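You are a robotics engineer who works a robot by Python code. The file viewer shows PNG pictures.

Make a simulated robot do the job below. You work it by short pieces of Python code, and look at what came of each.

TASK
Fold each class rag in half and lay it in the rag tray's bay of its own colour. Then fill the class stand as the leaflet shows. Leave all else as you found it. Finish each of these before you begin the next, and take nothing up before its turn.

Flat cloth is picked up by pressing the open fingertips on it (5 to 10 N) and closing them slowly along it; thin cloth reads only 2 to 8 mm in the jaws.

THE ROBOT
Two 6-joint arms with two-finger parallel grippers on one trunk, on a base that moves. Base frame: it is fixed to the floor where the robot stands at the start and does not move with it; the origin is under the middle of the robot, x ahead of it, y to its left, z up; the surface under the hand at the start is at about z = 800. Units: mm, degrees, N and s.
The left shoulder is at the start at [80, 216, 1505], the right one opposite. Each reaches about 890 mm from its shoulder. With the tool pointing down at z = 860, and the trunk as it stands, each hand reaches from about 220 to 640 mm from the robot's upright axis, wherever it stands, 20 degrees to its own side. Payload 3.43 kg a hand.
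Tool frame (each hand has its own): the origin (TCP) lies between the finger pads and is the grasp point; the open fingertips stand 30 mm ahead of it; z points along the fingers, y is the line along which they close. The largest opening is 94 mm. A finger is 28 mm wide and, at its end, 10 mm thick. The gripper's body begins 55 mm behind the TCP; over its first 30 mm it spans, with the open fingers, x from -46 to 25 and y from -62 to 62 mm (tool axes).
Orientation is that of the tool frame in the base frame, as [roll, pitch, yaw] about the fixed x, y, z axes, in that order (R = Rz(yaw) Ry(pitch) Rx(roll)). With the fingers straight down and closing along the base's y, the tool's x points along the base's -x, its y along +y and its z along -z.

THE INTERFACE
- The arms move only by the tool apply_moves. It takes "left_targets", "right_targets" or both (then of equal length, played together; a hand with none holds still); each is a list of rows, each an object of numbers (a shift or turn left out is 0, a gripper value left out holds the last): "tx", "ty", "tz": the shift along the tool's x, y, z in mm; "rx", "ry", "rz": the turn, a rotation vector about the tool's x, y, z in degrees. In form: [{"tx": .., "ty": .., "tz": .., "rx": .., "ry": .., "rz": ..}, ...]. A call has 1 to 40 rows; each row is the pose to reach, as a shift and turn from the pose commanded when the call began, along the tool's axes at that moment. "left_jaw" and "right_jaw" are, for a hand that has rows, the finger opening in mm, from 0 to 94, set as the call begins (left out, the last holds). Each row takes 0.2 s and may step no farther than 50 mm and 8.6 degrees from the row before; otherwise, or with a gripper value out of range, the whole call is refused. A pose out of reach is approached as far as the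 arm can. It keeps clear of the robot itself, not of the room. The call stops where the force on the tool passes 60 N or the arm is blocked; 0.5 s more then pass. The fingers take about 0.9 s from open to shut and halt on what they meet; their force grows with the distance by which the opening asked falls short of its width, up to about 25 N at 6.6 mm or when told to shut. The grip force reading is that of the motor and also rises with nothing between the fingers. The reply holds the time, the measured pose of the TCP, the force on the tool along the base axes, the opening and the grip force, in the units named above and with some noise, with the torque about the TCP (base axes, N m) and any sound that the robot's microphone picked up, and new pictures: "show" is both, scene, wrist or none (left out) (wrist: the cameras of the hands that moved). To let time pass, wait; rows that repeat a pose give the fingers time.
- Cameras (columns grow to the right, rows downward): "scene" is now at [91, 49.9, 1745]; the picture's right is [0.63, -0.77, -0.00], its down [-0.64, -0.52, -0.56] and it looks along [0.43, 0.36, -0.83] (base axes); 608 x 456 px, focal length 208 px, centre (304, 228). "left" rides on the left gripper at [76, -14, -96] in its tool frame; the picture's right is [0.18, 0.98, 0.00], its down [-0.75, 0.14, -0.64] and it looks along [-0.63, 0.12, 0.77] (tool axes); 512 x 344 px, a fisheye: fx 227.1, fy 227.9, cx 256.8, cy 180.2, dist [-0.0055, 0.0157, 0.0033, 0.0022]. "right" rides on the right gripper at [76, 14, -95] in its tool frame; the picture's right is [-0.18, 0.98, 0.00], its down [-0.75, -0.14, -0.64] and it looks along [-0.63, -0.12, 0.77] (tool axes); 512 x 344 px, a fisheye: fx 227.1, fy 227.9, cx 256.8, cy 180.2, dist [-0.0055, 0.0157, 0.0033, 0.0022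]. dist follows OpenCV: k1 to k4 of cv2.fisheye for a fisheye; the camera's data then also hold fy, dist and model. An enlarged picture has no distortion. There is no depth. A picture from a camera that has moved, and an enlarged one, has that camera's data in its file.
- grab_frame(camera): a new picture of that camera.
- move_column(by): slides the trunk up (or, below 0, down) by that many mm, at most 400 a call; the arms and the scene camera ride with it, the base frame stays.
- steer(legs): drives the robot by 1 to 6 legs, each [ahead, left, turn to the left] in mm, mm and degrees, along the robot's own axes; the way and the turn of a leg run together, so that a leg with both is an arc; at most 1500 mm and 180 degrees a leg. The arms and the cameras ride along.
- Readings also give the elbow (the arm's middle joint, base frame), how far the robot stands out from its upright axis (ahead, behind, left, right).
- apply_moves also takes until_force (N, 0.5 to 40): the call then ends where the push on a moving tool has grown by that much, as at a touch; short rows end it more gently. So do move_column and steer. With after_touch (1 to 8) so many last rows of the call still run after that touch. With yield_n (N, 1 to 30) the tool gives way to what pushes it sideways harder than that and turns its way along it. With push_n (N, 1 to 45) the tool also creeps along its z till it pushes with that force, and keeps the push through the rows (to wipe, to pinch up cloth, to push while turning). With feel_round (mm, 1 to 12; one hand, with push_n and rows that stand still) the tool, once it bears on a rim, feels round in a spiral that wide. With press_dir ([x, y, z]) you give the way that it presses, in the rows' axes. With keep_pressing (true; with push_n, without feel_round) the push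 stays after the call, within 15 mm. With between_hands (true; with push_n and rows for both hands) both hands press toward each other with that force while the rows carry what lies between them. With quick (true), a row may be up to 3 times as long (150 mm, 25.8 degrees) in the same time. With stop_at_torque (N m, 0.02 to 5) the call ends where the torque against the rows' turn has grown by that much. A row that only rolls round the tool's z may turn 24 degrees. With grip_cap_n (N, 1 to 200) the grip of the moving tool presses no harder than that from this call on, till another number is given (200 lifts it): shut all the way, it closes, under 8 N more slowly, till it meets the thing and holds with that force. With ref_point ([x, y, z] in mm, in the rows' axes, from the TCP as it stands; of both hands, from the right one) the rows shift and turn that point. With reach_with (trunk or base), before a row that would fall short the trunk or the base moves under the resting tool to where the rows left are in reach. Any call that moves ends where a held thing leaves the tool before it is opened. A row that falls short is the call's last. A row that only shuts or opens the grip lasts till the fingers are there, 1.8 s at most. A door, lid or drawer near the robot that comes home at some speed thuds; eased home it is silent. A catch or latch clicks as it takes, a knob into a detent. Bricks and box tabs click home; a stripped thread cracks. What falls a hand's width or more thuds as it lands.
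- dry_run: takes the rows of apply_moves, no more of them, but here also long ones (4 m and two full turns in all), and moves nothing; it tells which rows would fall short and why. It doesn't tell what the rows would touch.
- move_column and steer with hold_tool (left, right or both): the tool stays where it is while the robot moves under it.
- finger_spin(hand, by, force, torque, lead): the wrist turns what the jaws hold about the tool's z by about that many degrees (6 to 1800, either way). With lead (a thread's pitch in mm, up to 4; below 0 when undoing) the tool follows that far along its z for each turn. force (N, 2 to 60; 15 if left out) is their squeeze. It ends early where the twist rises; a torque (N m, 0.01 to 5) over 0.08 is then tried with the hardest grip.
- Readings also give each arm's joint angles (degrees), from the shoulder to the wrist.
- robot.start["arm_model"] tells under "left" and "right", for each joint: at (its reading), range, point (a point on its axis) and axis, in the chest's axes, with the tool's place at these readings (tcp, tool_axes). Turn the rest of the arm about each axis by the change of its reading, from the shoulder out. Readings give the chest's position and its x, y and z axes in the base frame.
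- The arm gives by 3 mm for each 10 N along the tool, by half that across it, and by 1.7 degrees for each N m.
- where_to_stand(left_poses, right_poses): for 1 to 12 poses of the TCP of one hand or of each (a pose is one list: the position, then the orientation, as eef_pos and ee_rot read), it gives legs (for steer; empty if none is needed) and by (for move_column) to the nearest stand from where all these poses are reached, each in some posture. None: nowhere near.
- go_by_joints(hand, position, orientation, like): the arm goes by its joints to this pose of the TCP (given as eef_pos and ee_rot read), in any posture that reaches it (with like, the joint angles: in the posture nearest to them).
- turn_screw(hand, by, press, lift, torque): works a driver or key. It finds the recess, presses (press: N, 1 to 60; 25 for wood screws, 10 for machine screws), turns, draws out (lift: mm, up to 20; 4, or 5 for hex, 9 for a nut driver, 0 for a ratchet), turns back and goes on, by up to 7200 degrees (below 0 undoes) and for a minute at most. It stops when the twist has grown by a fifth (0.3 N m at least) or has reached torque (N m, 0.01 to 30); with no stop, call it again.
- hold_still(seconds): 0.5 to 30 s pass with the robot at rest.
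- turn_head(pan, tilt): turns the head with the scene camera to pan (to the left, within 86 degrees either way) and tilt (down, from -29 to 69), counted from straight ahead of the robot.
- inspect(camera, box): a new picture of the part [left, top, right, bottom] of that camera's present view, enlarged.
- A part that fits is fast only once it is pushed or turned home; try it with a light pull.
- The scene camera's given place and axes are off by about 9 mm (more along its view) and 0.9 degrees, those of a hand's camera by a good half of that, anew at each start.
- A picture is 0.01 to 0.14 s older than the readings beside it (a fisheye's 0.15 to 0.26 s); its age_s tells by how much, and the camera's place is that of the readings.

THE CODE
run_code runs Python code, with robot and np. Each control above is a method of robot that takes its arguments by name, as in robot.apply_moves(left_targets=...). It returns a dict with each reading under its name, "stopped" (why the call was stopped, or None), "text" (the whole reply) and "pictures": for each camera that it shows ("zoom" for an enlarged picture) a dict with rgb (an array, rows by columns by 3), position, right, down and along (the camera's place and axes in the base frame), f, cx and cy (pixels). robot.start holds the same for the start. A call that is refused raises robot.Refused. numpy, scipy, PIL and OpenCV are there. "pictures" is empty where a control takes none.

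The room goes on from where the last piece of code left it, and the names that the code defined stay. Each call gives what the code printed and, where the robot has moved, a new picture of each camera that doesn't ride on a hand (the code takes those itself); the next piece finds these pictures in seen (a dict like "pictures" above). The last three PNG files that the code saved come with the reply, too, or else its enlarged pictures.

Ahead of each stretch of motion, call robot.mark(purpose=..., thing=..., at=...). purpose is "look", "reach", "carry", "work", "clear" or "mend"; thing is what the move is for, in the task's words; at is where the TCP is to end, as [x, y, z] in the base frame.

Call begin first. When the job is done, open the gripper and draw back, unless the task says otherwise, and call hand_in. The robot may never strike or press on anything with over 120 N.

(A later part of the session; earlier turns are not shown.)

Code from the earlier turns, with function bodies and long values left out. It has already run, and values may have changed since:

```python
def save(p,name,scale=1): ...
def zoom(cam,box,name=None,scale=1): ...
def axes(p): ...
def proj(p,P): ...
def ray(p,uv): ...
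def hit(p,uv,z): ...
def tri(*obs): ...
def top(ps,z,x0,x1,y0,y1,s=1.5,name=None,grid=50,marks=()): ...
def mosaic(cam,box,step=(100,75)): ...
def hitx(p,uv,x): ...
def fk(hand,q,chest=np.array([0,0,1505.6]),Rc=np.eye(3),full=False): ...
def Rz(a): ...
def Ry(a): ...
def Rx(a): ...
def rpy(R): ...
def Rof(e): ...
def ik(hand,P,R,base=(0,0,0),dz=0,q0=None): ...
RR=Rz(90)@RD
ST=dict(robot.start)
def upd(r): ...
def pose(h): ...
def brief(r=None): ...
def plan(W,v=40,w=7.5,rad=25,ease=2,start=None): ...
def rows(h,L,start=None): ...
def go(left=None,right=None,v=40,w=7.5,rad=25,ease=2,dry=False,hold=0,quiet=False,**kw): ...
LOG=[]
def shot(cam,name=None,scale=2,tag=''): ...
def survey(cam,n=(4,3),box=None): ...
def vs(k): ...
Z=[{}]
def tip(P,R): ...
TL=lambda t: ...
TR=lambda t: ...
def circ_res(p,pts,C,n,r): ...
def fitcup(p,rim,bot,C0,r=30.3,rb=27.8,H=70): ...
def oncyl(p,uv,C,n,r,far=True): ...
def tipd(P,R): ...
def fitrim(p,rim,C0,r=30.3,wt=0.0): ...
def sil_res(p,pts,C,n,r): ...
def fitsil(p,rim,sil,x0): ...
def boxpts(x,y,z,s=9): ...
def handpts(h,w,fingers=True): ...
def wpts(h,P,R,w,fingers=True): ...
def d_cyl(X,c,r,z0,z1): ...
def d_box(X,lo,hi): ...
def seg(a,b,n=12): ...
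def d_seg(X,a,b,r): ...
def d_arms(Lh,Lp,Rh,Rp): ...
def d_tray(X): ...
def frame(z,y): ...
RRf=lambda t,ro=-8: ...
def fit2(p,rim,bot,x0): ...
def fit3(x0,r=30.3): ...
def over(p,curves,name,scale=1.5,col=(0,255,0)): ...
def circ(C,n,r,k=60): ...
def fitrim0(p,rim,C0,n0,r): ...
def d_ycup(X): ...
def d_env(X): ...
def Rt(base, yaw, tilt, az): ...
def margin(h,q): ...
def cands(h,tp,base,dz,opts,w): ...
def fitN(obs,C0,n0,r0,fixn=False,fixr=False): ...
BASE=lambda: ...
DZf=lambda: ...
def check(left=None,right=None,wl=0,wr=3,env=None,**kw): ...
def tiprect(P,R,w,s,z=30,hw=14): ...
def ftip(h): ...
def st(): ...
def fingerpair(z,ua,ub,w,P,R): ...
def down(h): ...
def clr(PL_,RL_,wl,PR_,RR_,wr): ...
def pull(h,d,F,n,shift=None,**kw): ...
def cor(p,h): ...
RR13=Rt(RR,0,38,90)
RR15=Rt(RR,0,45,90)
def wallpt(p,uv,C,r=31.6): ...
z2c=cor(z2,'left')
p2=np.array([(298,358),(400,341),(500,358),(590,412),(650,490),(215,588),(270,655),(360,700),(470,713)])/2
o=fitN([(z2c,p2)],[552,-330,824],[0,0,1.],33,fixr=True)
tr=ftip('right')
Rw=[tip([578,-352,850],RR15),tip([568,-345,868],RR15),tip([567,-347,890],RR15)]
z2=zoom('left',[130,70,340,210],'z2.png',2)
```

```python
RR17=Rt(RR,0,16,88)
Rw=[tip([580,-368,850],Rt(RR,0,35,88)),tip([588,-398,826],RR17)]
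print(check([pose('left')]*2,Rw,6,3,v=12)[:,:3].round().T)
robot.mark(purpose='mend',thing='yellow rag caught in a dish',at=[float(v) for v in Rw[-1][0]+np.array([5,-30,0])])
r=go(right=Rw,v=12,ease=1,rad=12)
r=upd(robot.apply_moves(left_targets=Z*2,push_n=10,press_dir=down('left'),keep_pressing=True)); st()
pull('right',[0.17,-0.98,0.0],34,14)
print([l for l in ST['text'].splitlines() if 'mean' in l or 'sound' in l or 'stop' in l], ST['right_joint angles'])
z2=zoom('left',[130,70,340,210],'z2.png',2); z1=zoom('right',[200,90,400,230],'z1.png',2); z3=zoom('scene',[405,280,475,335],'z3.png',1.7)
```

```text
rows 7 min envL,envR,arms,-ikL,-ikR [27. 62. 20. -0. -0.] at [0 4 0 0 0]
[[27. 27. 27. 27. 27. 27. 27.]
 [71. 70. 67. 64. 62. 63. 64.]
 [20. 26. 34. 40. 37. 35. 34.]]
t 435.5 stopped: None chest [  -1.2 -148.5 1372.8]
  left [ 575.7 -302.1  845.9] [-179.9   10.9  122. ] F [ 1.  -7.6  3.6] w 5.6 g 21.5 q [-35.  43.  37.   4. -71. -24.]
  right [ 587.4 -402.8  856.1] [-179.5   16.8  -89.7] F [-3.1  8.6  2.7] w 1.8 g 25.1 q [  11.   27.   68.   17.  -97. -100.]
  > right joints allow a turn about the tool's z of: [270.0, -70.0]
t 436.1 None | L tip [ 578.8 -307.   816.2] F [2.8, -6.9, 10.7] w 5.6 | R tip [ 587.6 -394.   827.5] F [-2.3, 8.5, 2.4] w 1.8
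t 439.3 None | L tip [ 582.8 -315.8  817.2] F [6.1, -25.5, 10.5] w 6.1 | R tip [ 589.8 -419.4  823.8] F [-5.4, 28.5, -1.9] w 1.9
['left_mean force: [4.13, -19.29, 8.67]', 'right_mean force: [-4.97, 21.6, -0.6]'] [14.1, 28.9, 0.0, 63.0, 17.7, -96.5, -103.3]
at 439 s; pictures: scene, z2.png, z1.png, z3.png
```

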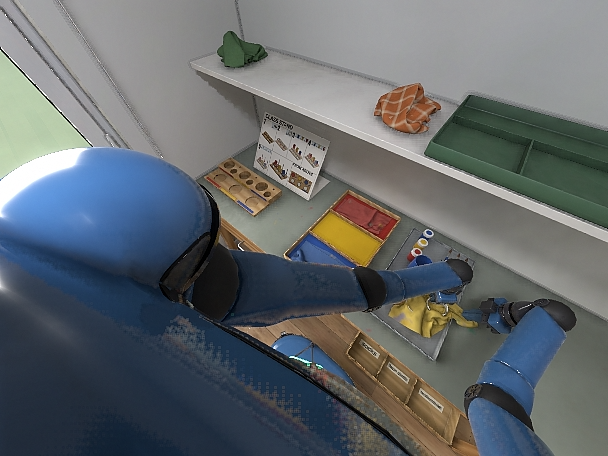

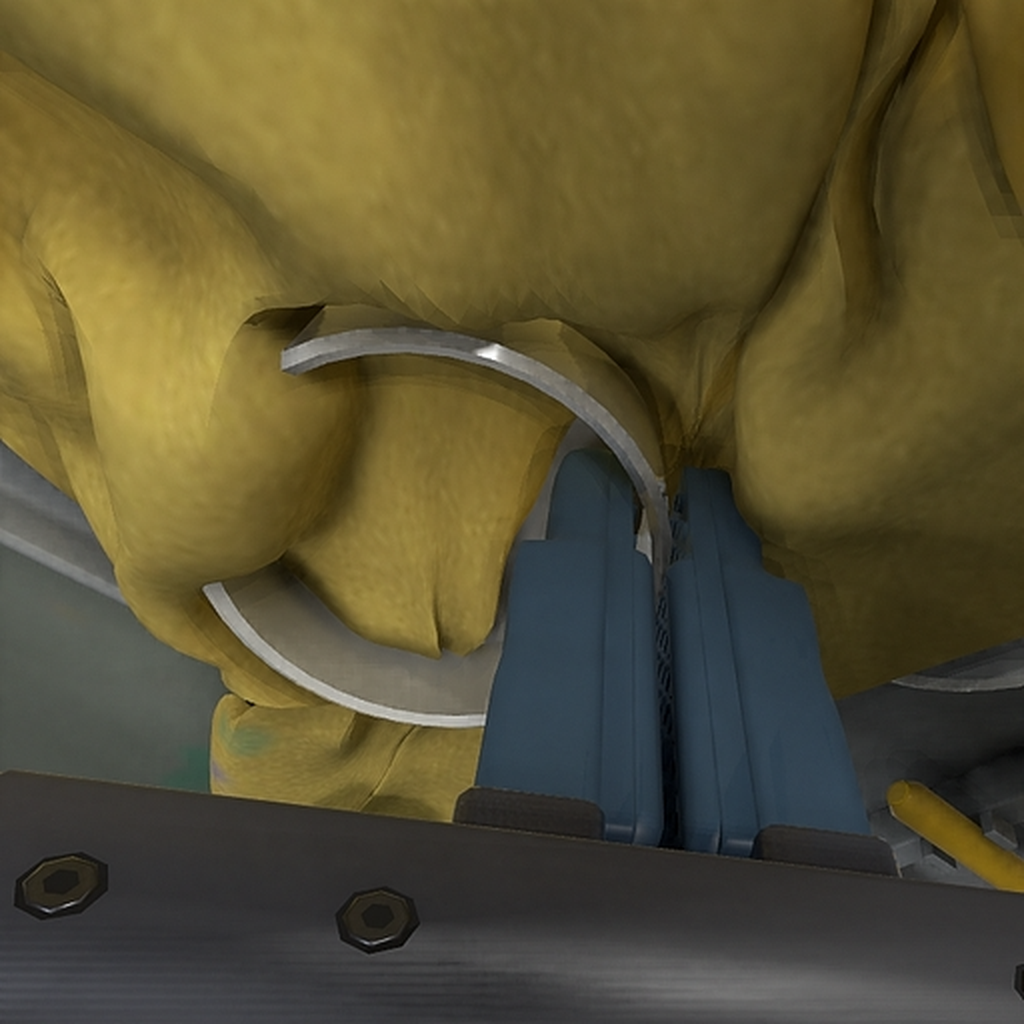

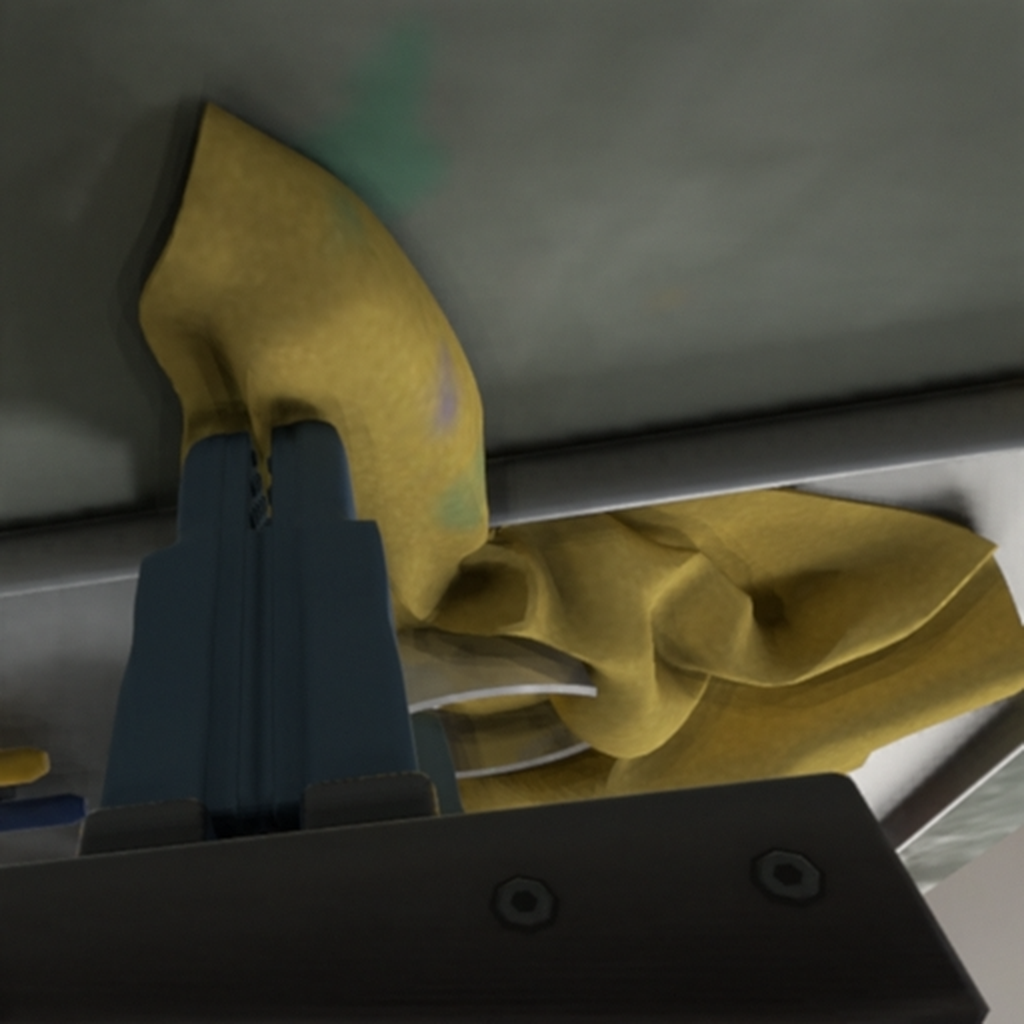

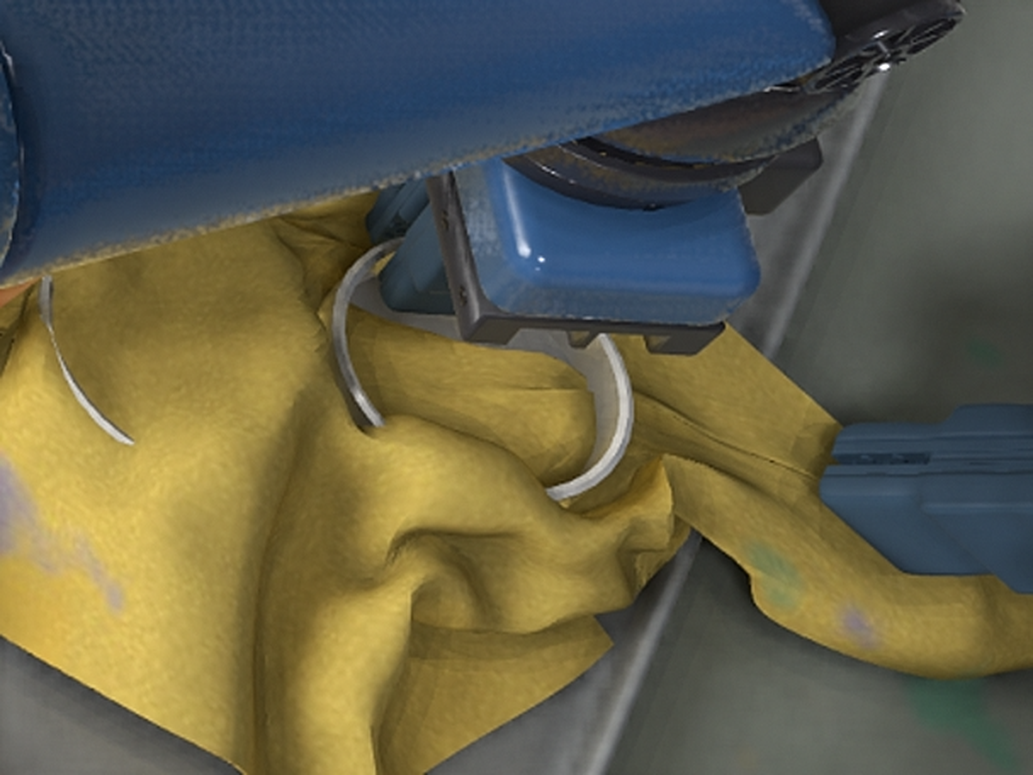

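```python
pl=shot('left','l.png',2); pr=shot('right','r.png',2)
st()
```

```text
t 439.3 None | L tip [ 582.8 -315.8  817.2] F [6.1, -25.5, 10.5] w 6.1 | R tip [ 589.8 -419.4  823.8] F [-5.4, 28.5, -1.9] w 1.9
at 439 s; pictures: l.png, r.png
```

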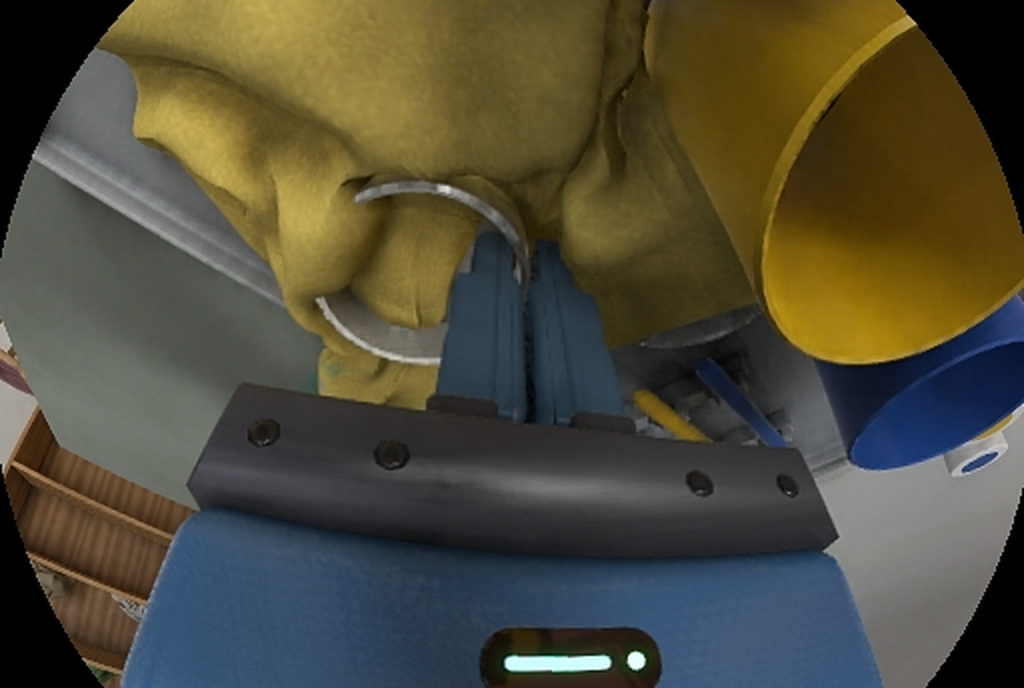

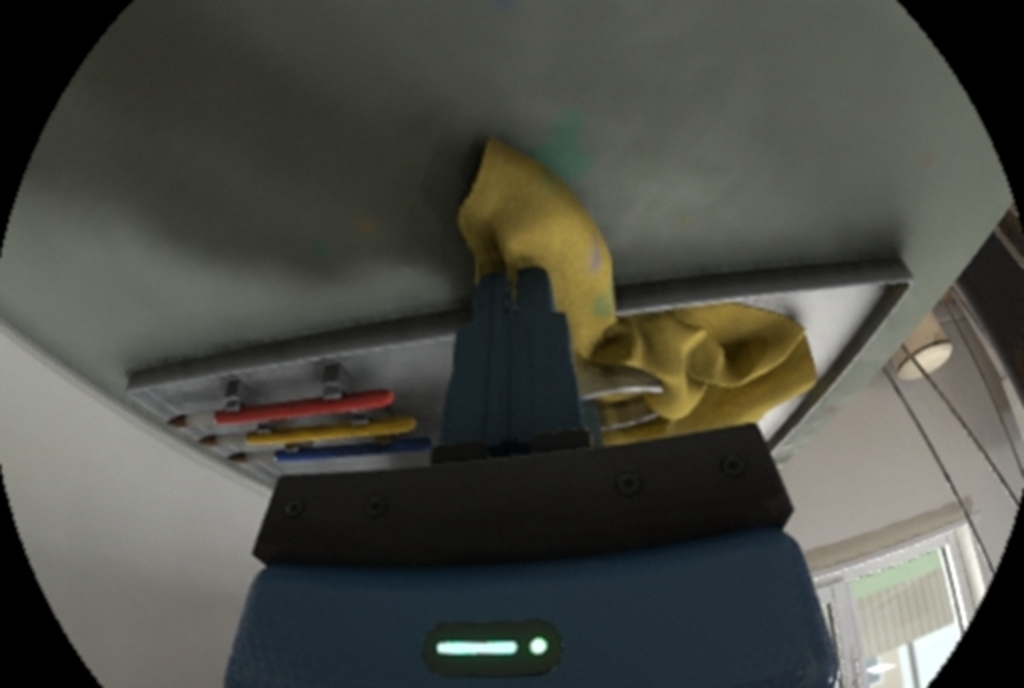

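```python
z1=zoom('left',[140,70,280,210],'z1.png',1)
z2=zoom('right',[250,120,390,240],'z2.png',1)
print(z1['rgb'].shape)
ps=shot('scene')
print(proj(ps,[556,-333,820]))
u,v=proj(ps,[556,-333,820])
z3=zoom('scene',[int(u-50),int(v-40),int(u+50),int(v+40)],'z3.png',1)
```

```text
(512, 512, 3)
[432. 301.]
at 439 s; pictures: z1.png, z2.png, z3.png
```

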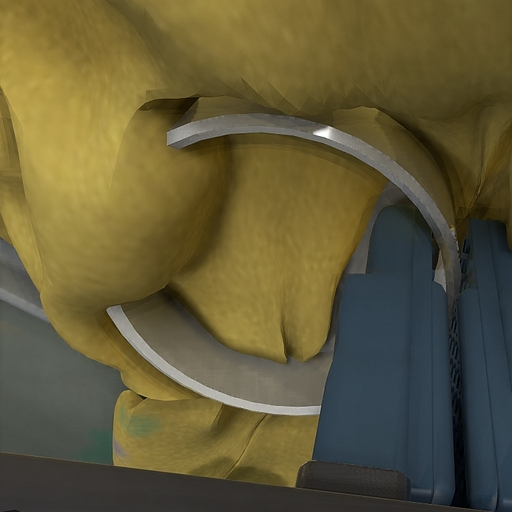

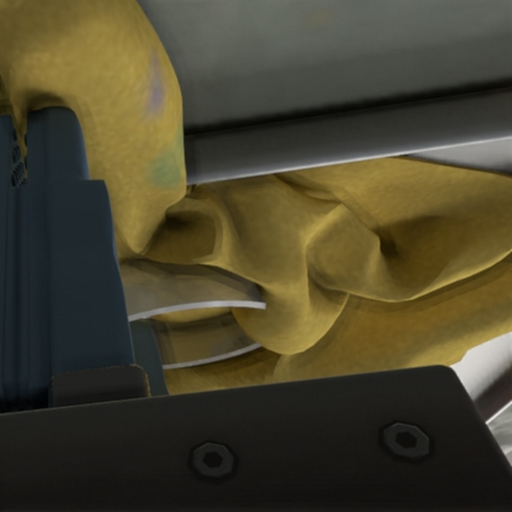

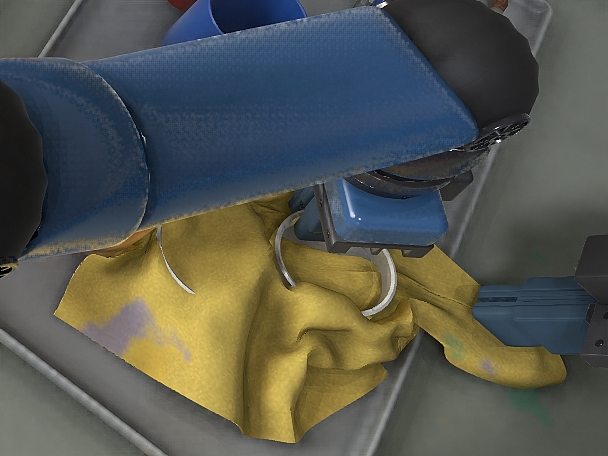

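```python
robot.mark(purpose='mend',thing='yellow rag',at=[592,-440,824])
d=np.array([0.17,-0.98,0]); d/=np.linalg.norm(d)
Fprev=29
for k in range(4):
    P,R=pose('right')
    rw=rows('right',[(P+d*2,R),(P+d*4,R)]+[(P+d*4,R)]*3)
    r=upd(robot.apply_moves(right_targets=rw)); st()
    F=np.linalg.norm(ST['right_wrist_force'])
    if r['stopped'] or F<Fprev*0.85 or F>42 or ST['right_gripper_width']<1.0 or ST['left_gripper_width']<1.5: break
    Fprev=F
z1=zoom('left',[140,70,280,210],'z1.png',1)
z3=zoom('scene',[int(u-50),int(v-40),int(u+50),int(v+40)],'z3.png',1)
```

```text
t 440.5 None | L tip [ 580.8 -316.   817.4] F [6.1, -27.5, 9.3] w 6.1 | R tip [ 589.8 -420.5  824.8] F [-7.1, 30.2, -2.5] w 1.9
t 441.6 None | L tip [ 581.4 -318.4  817.3] F [5.0, -31.2, 9.6] w 6.3 | R tip [ 591.1 -425.2  824. ] F [-5.8, 32.6, -2.5] w 1.8
t 442.7 None | L tip [ 581.7 -318.7  817.3] F [6.3, -31.3, 9.4] w 6.3 | R tip [ 590.7 -427.8  825.5] F [-7.6, 33.4, -3.5] w 1.8
t 443.8 None | L tip [ 581.8 -318.7  817.3] F [5.7, -31.7, 10.5] w 6.3 | R tip [ 592.1 -432.7  825.4] F [-7.2, 32.8, -2.2] w 1.9
at 444 s; pictures: scene, z1.png, z3.png
```

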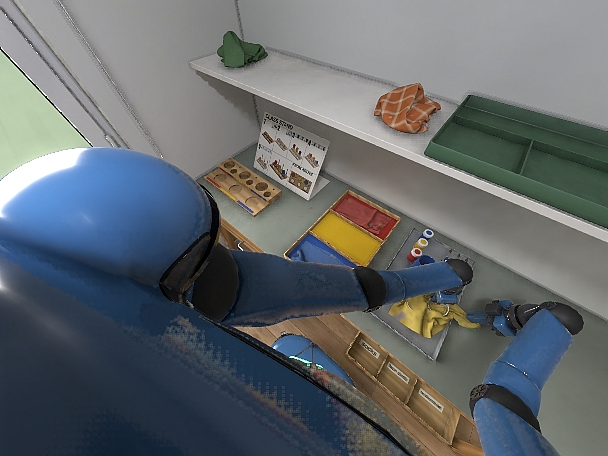

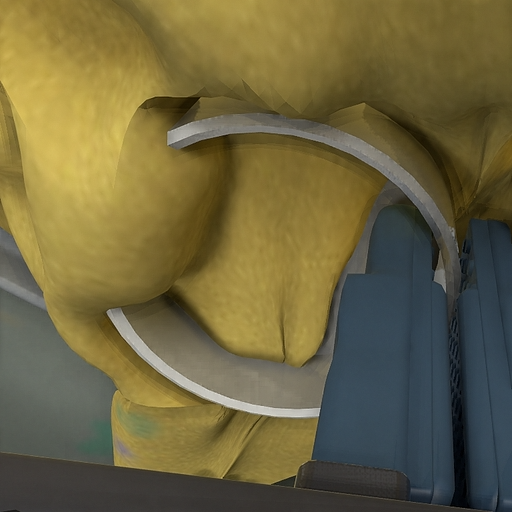

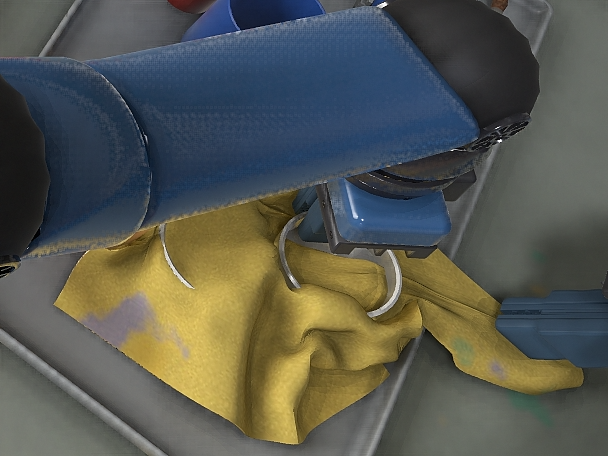

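```python
pr=shot('right','r.png',2)
z2=zoom('right',[220,100,330,210],'z2.png',1)
z3=zoom('scene',[int(u-10),int(v-5),int(u+45),int(v+35)],'z3.png',1)
print(ST['text'])
```

```text
time_s: 443.8
left_eef_pos: [578.5, -312.9, 846.5]
left_ee_rot: [-179.3, 12.9, 122.7]
left_wrist_force: [5.7, -31.7, 10.5]
left_mean force: [6.14, -31.65, 9.72]
left_still pressing with: 10
left_ft_torque: [-1.08, -0.09, 0.49]
left_gripper_width: 6.3
left_grip_force: 22.7
left_joint angles: [-35.4, 44.2, 0.0, 35.6, 5.9, -68.1, -23.7]
left_elbow: [307.7, -96.7, 1138.6]
right_eef_pos: [592.3, -442.2, 853.8]
right_ee_rot: [179.8, 18.5, -89.5]
right_wrist_force: [-7.2, 32.8, -2.2]
right_mean force: [-6.51, 33.0, -2.46]
right_ft_torque: [0.97, 0.24, 0.05]
right_gripper_width: 1.9
right_grip_force: 24.8
right_joint angles: [15.5, 30.1, 0.0, 60.9, 17.8, -96.3, -105.0]
right_elbow: [285.8, -421.1, 1078.9]
right joints allow a turn about the tool's z of: [270.0, -60.0]
trunk travel left (down, up): [-705.0, 135.0]
robot x, y, heading: [2.0, -144.3, 0.1]
stands out: [640.0, 332.0, 324.0, 428.0]
chest position: [-1.0, -148.6, 1372.8]
chest axes: [[1.0, 0.0011, 0.0006], [-0.0011, 1.0, -0.0002], [-0.0006, 0.0002, 1.0]]
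head pan, tilt: [39.3, 55.8]
at 444 s; pictures: r.png, z2.png, z3.png
```

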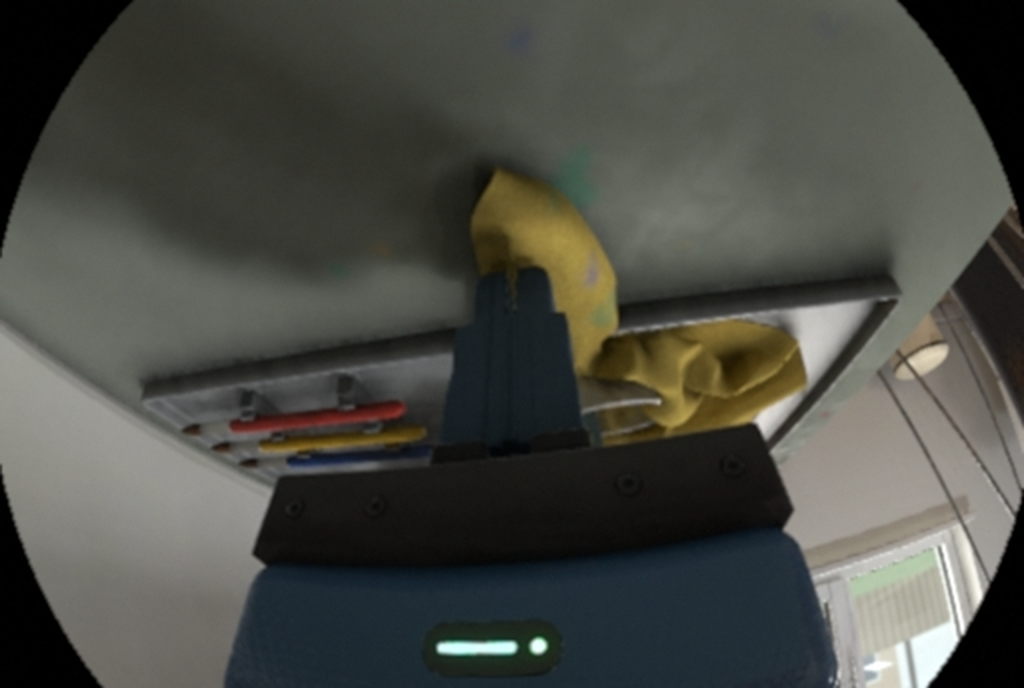

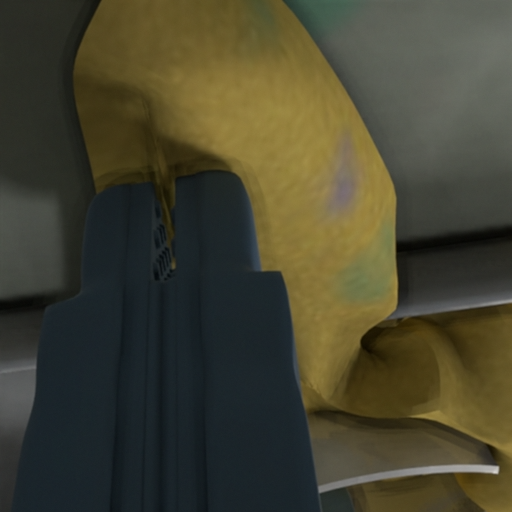

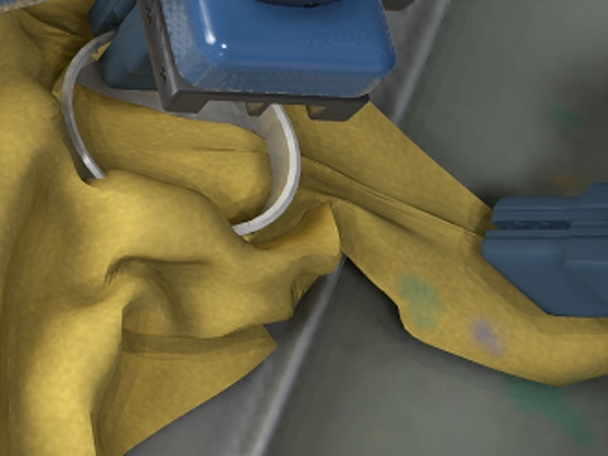

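```python
robot.mark(purpose='mend',thing='yellow rag',at=[544,-437,853])
U=np.array([575,-362.])
Fprev=33
for k in range(3):
    P,R=pose('right'); T=ftip('right'); a=np.degrees(np.arctan2(T[1]-U[1],T[0]-U[0])); rad_=np.linalg.norm(T[:2]-U)
    L=[]
    for i in range(1,5):
        aa=np.radians(a-13*i/4); Tn=np.array([U[0]+rad_*np.cos(aa),U[1]+rad_*np.sin(aa),T[2]])
        L.append((P+Tn-T,R))
    r=upd(robot.apply_moves(right_targets=rows('right',L+[L[-1]]*2))); st()
    F=np.linalg.norm(ST['right_wrist_force'])
    if r['stopped'] or F<Fprev*0.7 or F>45 or ST['right_gripper_width']<1.0 or ST['left_gripper_width']<1.5 or ST['left_gripper_width']>9: break
    Fprev=F
z1=zoom('left',[140,70,280,210],'z1.png',1)
z2=zoom('right',[220,100,330,210],'z2.png',1)
z3=zoom('scene',[int(u-10),int(v-5),int(u+45),int(v+35)],'z3.png',1)
```

```text
t 445.2 None | L tip [ 582.  -317.8  818.4] F [2.7, -31.6, 9.4] w 6.5 | R tip [ 576.3 -435.5  825.6] F [-1.5, 33.4, -3.0] w 1.8
t 446.6 None | L tip [ 577.7 -318.3  817.7] F [-1.0, -30.5, 8.3] w 6.4 | R tip [ 562.  -433.8  824.7] F [1.6, 30.6, -2.2] w 1.8
t 447.9 None | L tip [ 577.  -316.3  818.2] F [-5.9, -27.3, 9.4] w 6.4 | R tip [ 550.1 -431.8  826.6] F [7.0, 27.5, -2.2] w 1.9
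at 448 s; pictures: scene, z1.png, z2.png, z3.png
```

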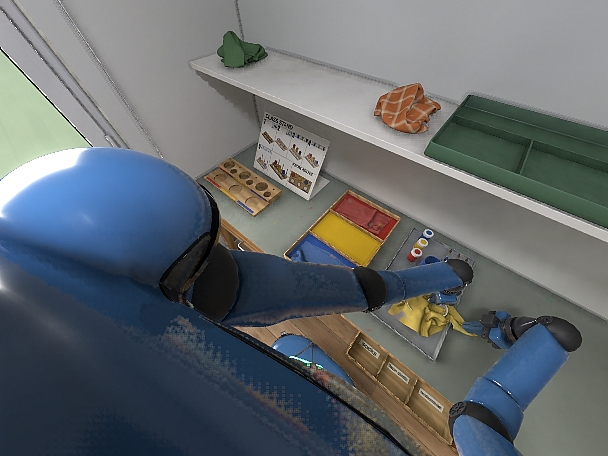

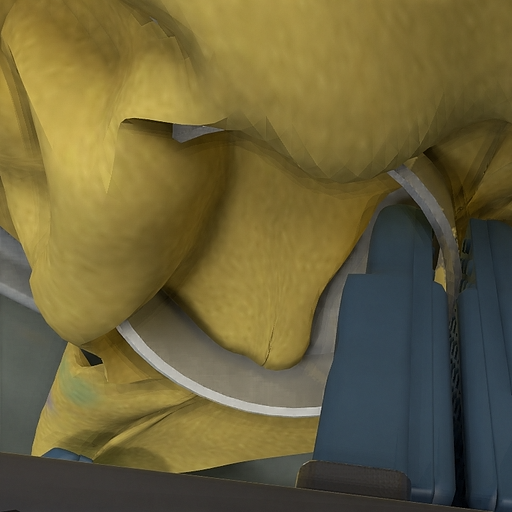

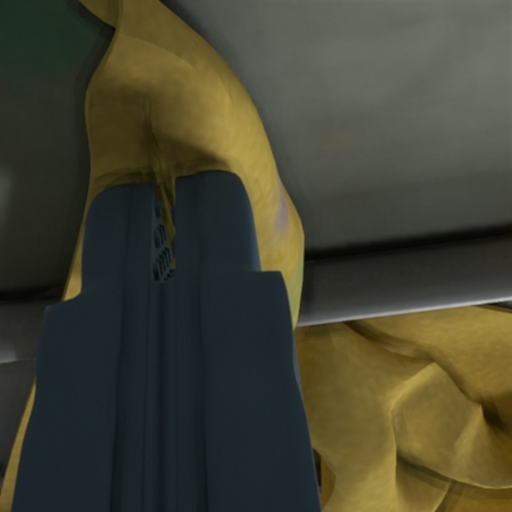

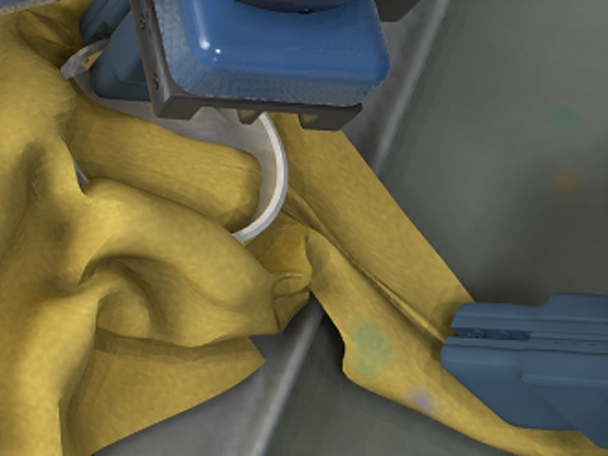

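```python
print(len(LOG))
for i,p in list(enumerate(LOG))[-70:]:
    if p['cam']!='scene':
        P,R=p['tool']; print(i,p['cam'],p['tag'],(P+30*R[:,2]).round(0),R[:,2].round(2))
    else: print(i,'scene')
import os,glob
print(os.getcwd(), sorted(glob.glob('*.png'),key=os.path.getmtime)[-20:])
```

```text
108
38 left  [ 596.  199. 1132.] [ 0.6 -0.  -0.8]
39 right  [ 596.   35. 1130.] [ 0.6 -0.  -0.8]
40 left  [816. 202. 945.] [ 0.7 -0.  -0.7]
41 right  [813.  26. 943.] [ 0.7 -0.1 -0.7]
42 left  [727. 199. 825.] [ 0.6  0.  -0.8]
43 right  [729.  27. 827.] [ 0.6 -0.1 -0.8]
44 left  [611. 239. 916.] [ 0.4 -0.  -0.9]
45 right  [610.  49. 924.] [ 0.4 -0.  -0.9]
46 scene
47 scene
48 left  [460. 384. 839.] [ 0.1  0.  -1. ]
49 right  [466. 191. 850.] [ 0.1 -0.  -1. ]
50 left  [469. 397. 802.] [-0.  0. -1.]
51 right  [468. 199. 807.] [-0.  0. -1.]
52 left  [478. 398. 877.] [ 0.3 -0.  -0.9]
53 right  [481. 193. 875.] [ 0.3 -0.  -0.9]
54 left  [497. 211. 940.] [ 0.7 -0.  -0.7]
55 right  [494.   1. 938.] [ 0.7  0.  -0.7]
56 scene
57 left  [497. 211. 940.] [ 0.7 -0.  -0.7]
58 right  [494.   1. 938.] [ 0.7  0.  -0.7]
59 left  [479. 214. 886.] [ 0.7  0.  -0.7]
60 right  [480.   4. 888.] [ 0.7 -0.  -0.7]
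61 scene
62 scene
63 left  [393. 207. 827.] [ 0.7 -0.  -0.8]
64 right  [393.  -3. 827.] [ 0.6  0.  -0.8]
65 scene
66 left  [368. 208. 905.] [ 0.6  0.  -0.8]
67 right  [366.  -3. 905.] [ 0.6  0.  -0.8]
68 scene
69 scene
70 left  [481. -33. 944.] [ 0.  -0.4 -0.9]
71 right  [ 547. -307.  885.] [ 0.  0. -1.]
72 left  [481. -33. 944.] [ 0.  -0.4 -0.9]
73 right  [ 547. -307.  885.] [ 0.  0. -1.]
74 left  [522. -71. 849.] [ 0.1 -0.7 -0.7]
75 right  [ 566. -307.  810.] [-0. -0. -1.]
76 left  [522. -71. 849.] [ 0.1 -0.7 -0.7]
77 right  [ 566. -307.  810.] [-0. -0. -1.]
78 right  [ 566. -311.  807.] [ 0. -0. -1.]
79 right  [ 538. -252.  902.] [ 0.  0. -1.]
80 right  [ 538. -252.  902.] [ 0.  0. -1.]
81 right  [ 552. -287.  848.] [ 0.2  0.6 -0.8]
82 left  [538. -64. 946.] [ 0.1 -0.1 -1. ]
83 left  [538. -64. 946.] [ 0.1 -0.1 -1. ]
84 left  [ 536. -210.  907.] [ 0.1 -0.1 -1. ]
85 left  [ 536. -210.  907.] [ 0.1 -0.1 -1. ]
86 right  [ 551. -286.  850.] [ 0.2  0.6 -0.8]
87 left  [ 545. -238.  827.] [ 0.1 -0.1 -1. ]
88 right  [ 549. -285.  849.] [ 0.1  0.8 -0.6]
89 left  [ 570. -237.  822.] [ 0.1 -0.1 -1. ]
90 left  [ 570. -237.  822.] [ 0.1 -0.1 -1. ]
91 left  [ 604. -257.  820.] [ 0.1 -0.2 -1. ]
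92 left  [ 604. -257.  820.] [ 0.1 -0.2 -1. ]
93 left  [ 589. -261.  815.] [ 0.1 -0.2 -1. ]
94 right  [ 588. -346.  868.] [-0.1  0.6 -0.8]
95 left  [ 589. -260.  815.] [ 0.1 -0.2 -1. ]
96 right  [ 575. -321.  859.] [-0.1  0.5 -0.8]
97 left  [ 589. -260.  815.] [ 0.1 -0.2 -1. ]
98 right  [ 575. -321.  859.] [-0.1  0.5 -0.8]
99 left  [ 589. -260.  815.] [ 0.1 -0.2 -1. ]
100 right  [ 575. -321.  859.] [-0.1  0.5 -0.8]
101 left  [ 547. -230.  879.] [ 0.1 -0.2 -1. ]
102 left  [ 583. -288.  832.] [ 0.1 -0.2 -1. ]
103 left  [ 583. -288.  832.] [ 0.1 -0.2 -1. ]
104 left  [ 583. -316.  817.] [ 0.1 -0.2 -1. ]
105 right  [ 590. -419.  824.] [-0.   0.3 -0.9]
106 scene
107 right  [ 592. -433.  825.] [-0.   0.3 -0.9]
/workdir/runs/start0 ['c.png', 'b.png', 'a.png', 't.png', 's.png', 't2.png', 'z0.png', 'z4.png', 'z5.png', 't1.png', 'l.png', 'r.png', 'z1.png', 'z2.png', 'z3.png']
at 448 s; pictures: none, as the robot has not moved
```

```python
from PIL import Image
def crop(i,box,s=4):
    return Image.fromarray(LOG[i]['rgb']).crop(box).resize(((box[2]-box[0])*s,(box[3]-box[1])*s),Image.LANCZOS)
ims=[crop(i,(130,40,330,220),3) for i in (93,95,97,99,102,103)]
W=Image.new('RGB',(1800,1080))
for k,im in enumerate(ims): W.paste(im,((k%3)*600,(k//3)*540))
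W.save('a.png')
ims=[crop(i,(150,20,400,230),3) for i in (94,96,98,100)]
W=Image.new('RGB',(1500,1260))
for k,im in enumerate(ims): W.paste(im,((k%2)*750,(k//2)*630))
W.save('b.png')
```

```text
at 448 s; pictures: a.png, b.png
```

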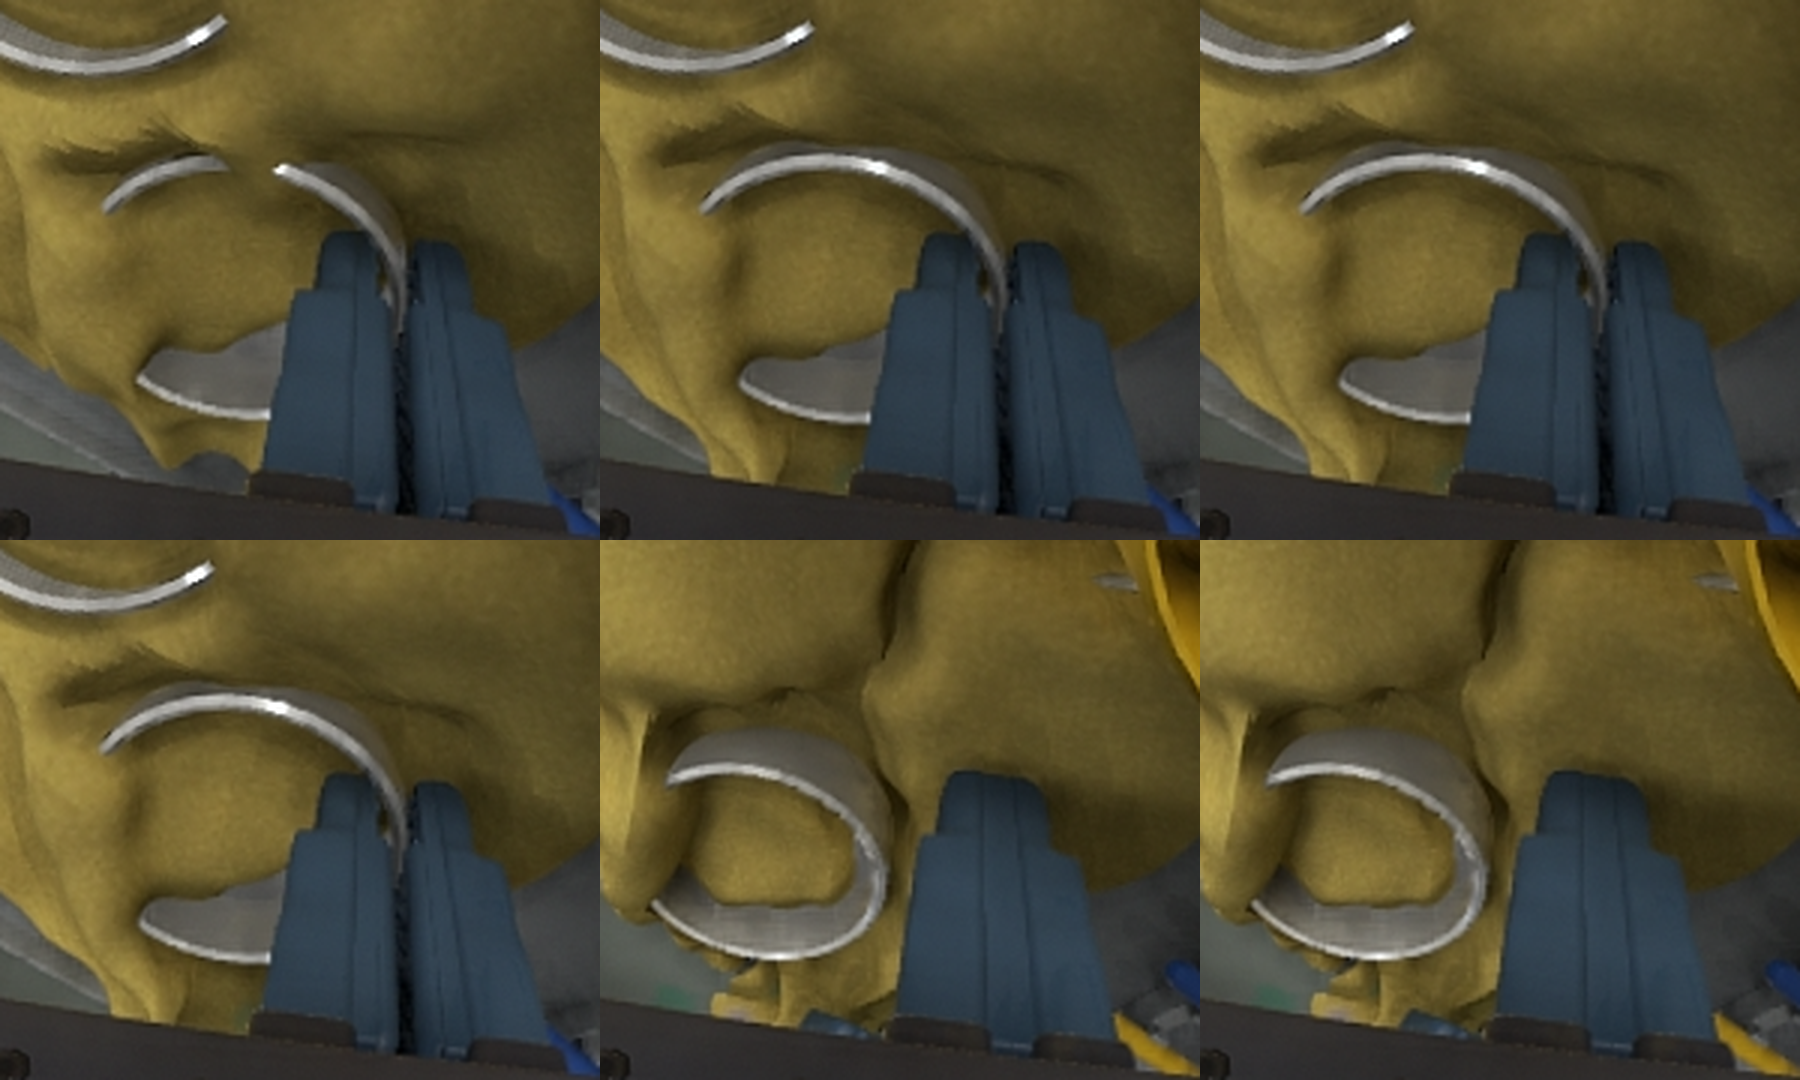

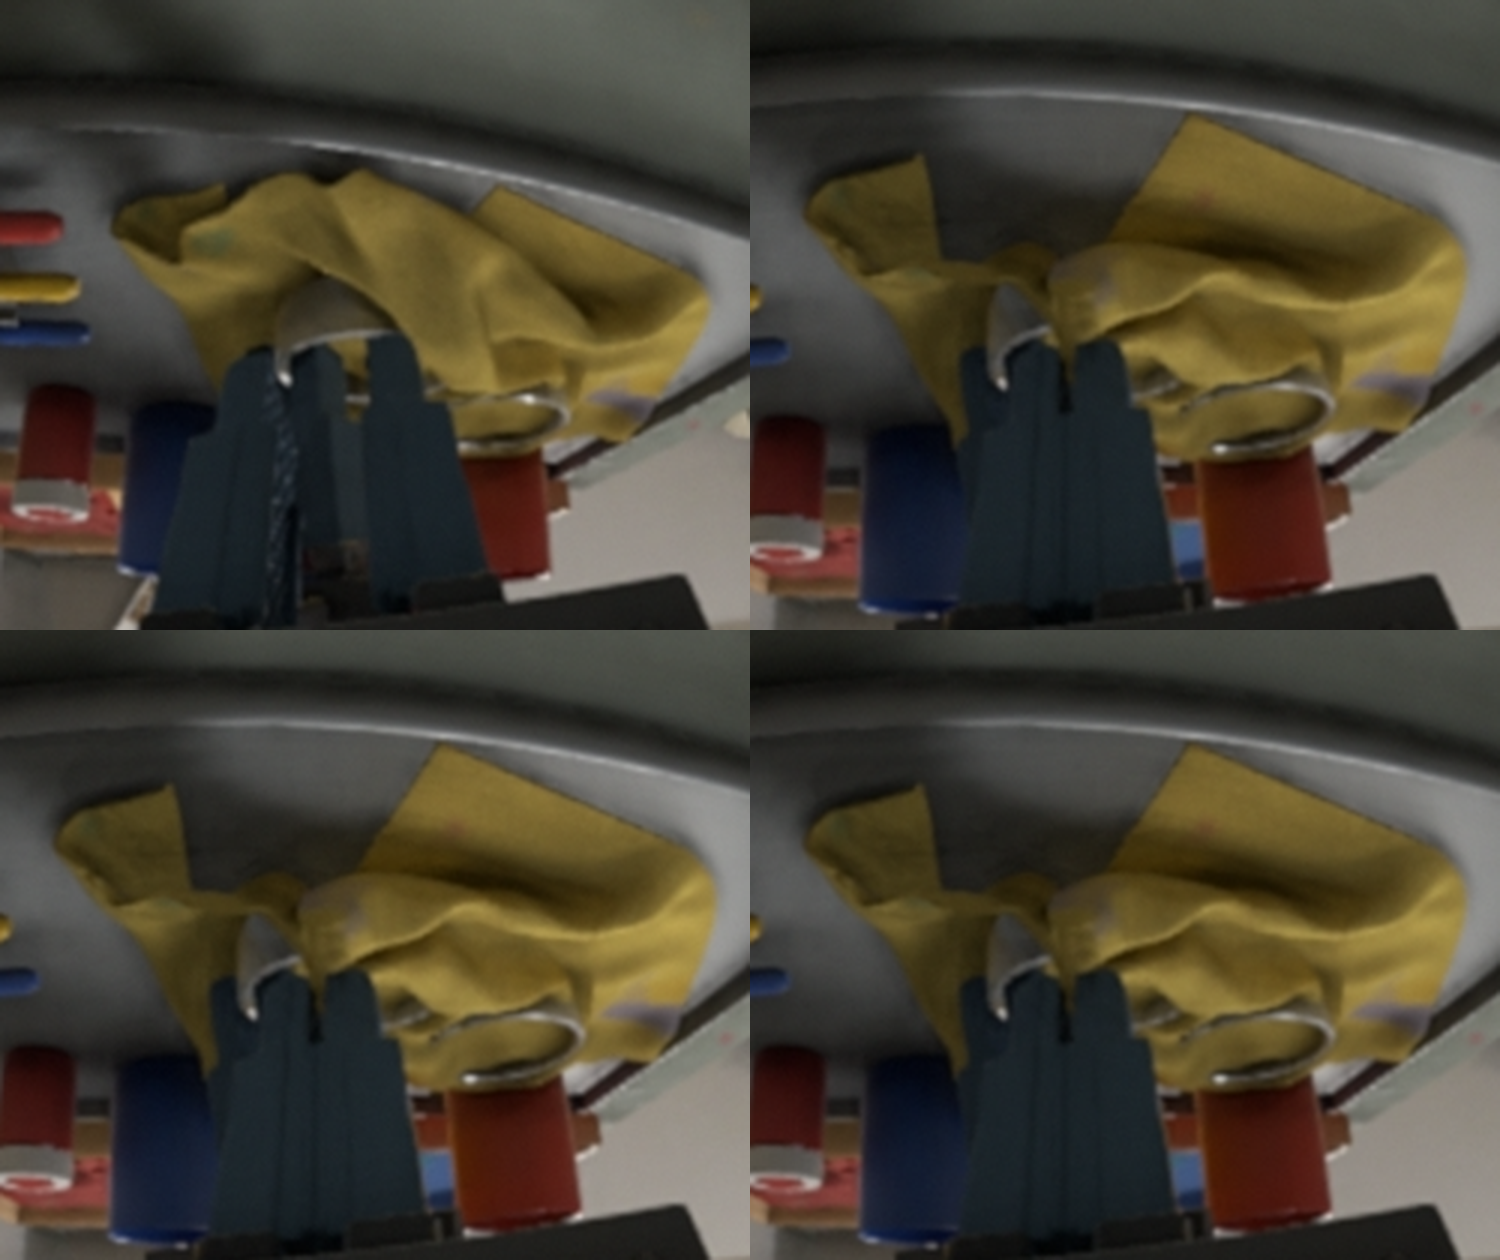

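```python
print(ST['left_ft_torque'],ST['right_ft_torque'],ST["right joints allow a turn about the tool's z of"])
PL,RLm=pose('left'); PR,RRm=pose('right'); T=ftip('right')
for yaw,tl in((45,10),(48,0),(-70,10),(-90,10)):
    Rn=Rt(RR,yaw,tl,80)
    Pn,_=tip([T[0],T[1],809],Rn)
    print(yaw,clr(PL,RLm,6,Pn,Rn,2))
    go(right=[(Pn,Rn)],dry=True)
```

```text
[-0.95, 0.24, -0.07] [0.84, -0.21, -0.08] [270.0, -60.0]
45 {'ik': (0, 0), 'elbow': (37, 77), 'env': (30, 112), 'arms': 38, 'zmin': (815, 806)}
dry 8 rows: every row is in reach
48 {'ik': (0, 0), 'elbow': (37, 77), 'env': (30, 97), 'arms': 20, 'zmin': (815, 809)}
dry 9 rows: every row is in reach
-70 {'ik': (0, 0), 'elbow': (37, 77), 'env': (30, 116), 'arms': 34, 'zmin': (815, 806)}
dry 12 rows: every row is in reach
-90 {'ik': (0, 0), 'elbow': (37, 77), 'env': (30, 112), 'arms': 33, 'zmin': (815, 807)}
dry 14 rows: every row is in reach
at 448 s; pictures: scene
```

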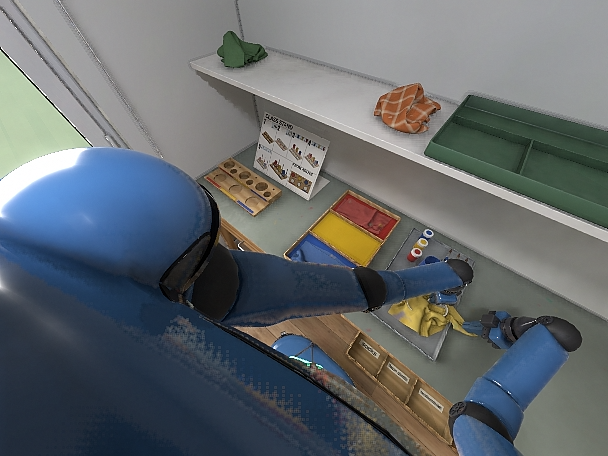

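```python
T=ftip('right'); PR,RRm=pose('right')
Rn=Rt(RR,45,10,80)
Pn,_=tip([T[0]+1,T[1]+2,812],Rn)
robot.mark(purpose='mend',thing='yellow rag',at=[float(x) for x in Pn])
r=go(right=[(Pn,Rn)],v=8,w=6,hold=2,quiet=True); st()
print(ST['left_ft_torque'],ST['right_ft_torque'],ST['left_ee_rot'],ST['right_ee_rot'],ST["right joints allow a turn about the tool's z of"])
pr=shot('right','r.png',2); pl=shot('left')
z1=zoom('left',[140,70,280,210],'z1.png',1)
z3=zoom('scene',[int(u-10),int(v-5),int(u+45),int(v+35)],'z3.png',1)
```

```text
t 449.8 stopped in row 8 (right hand): the held thing left the tool; the commanded pose is now the measured one | L tip [ 577.3 -306.8  816.2] F [-0.6, -2.8, 10.3] w 5.7 | R tip [ 545.5 -440.7  819.7] F [0.1, 1.2, 0.4] w 0.1
[-0.02, 0.19, 0.05] [0.0, -0.02, 0.02] [-179.9, 10.0, 121.9] [-174.5, 10.2, -63.4] [300.0, -40.0]
at 450 s; pictures: scene, r.png, z1.png, z3.png
```

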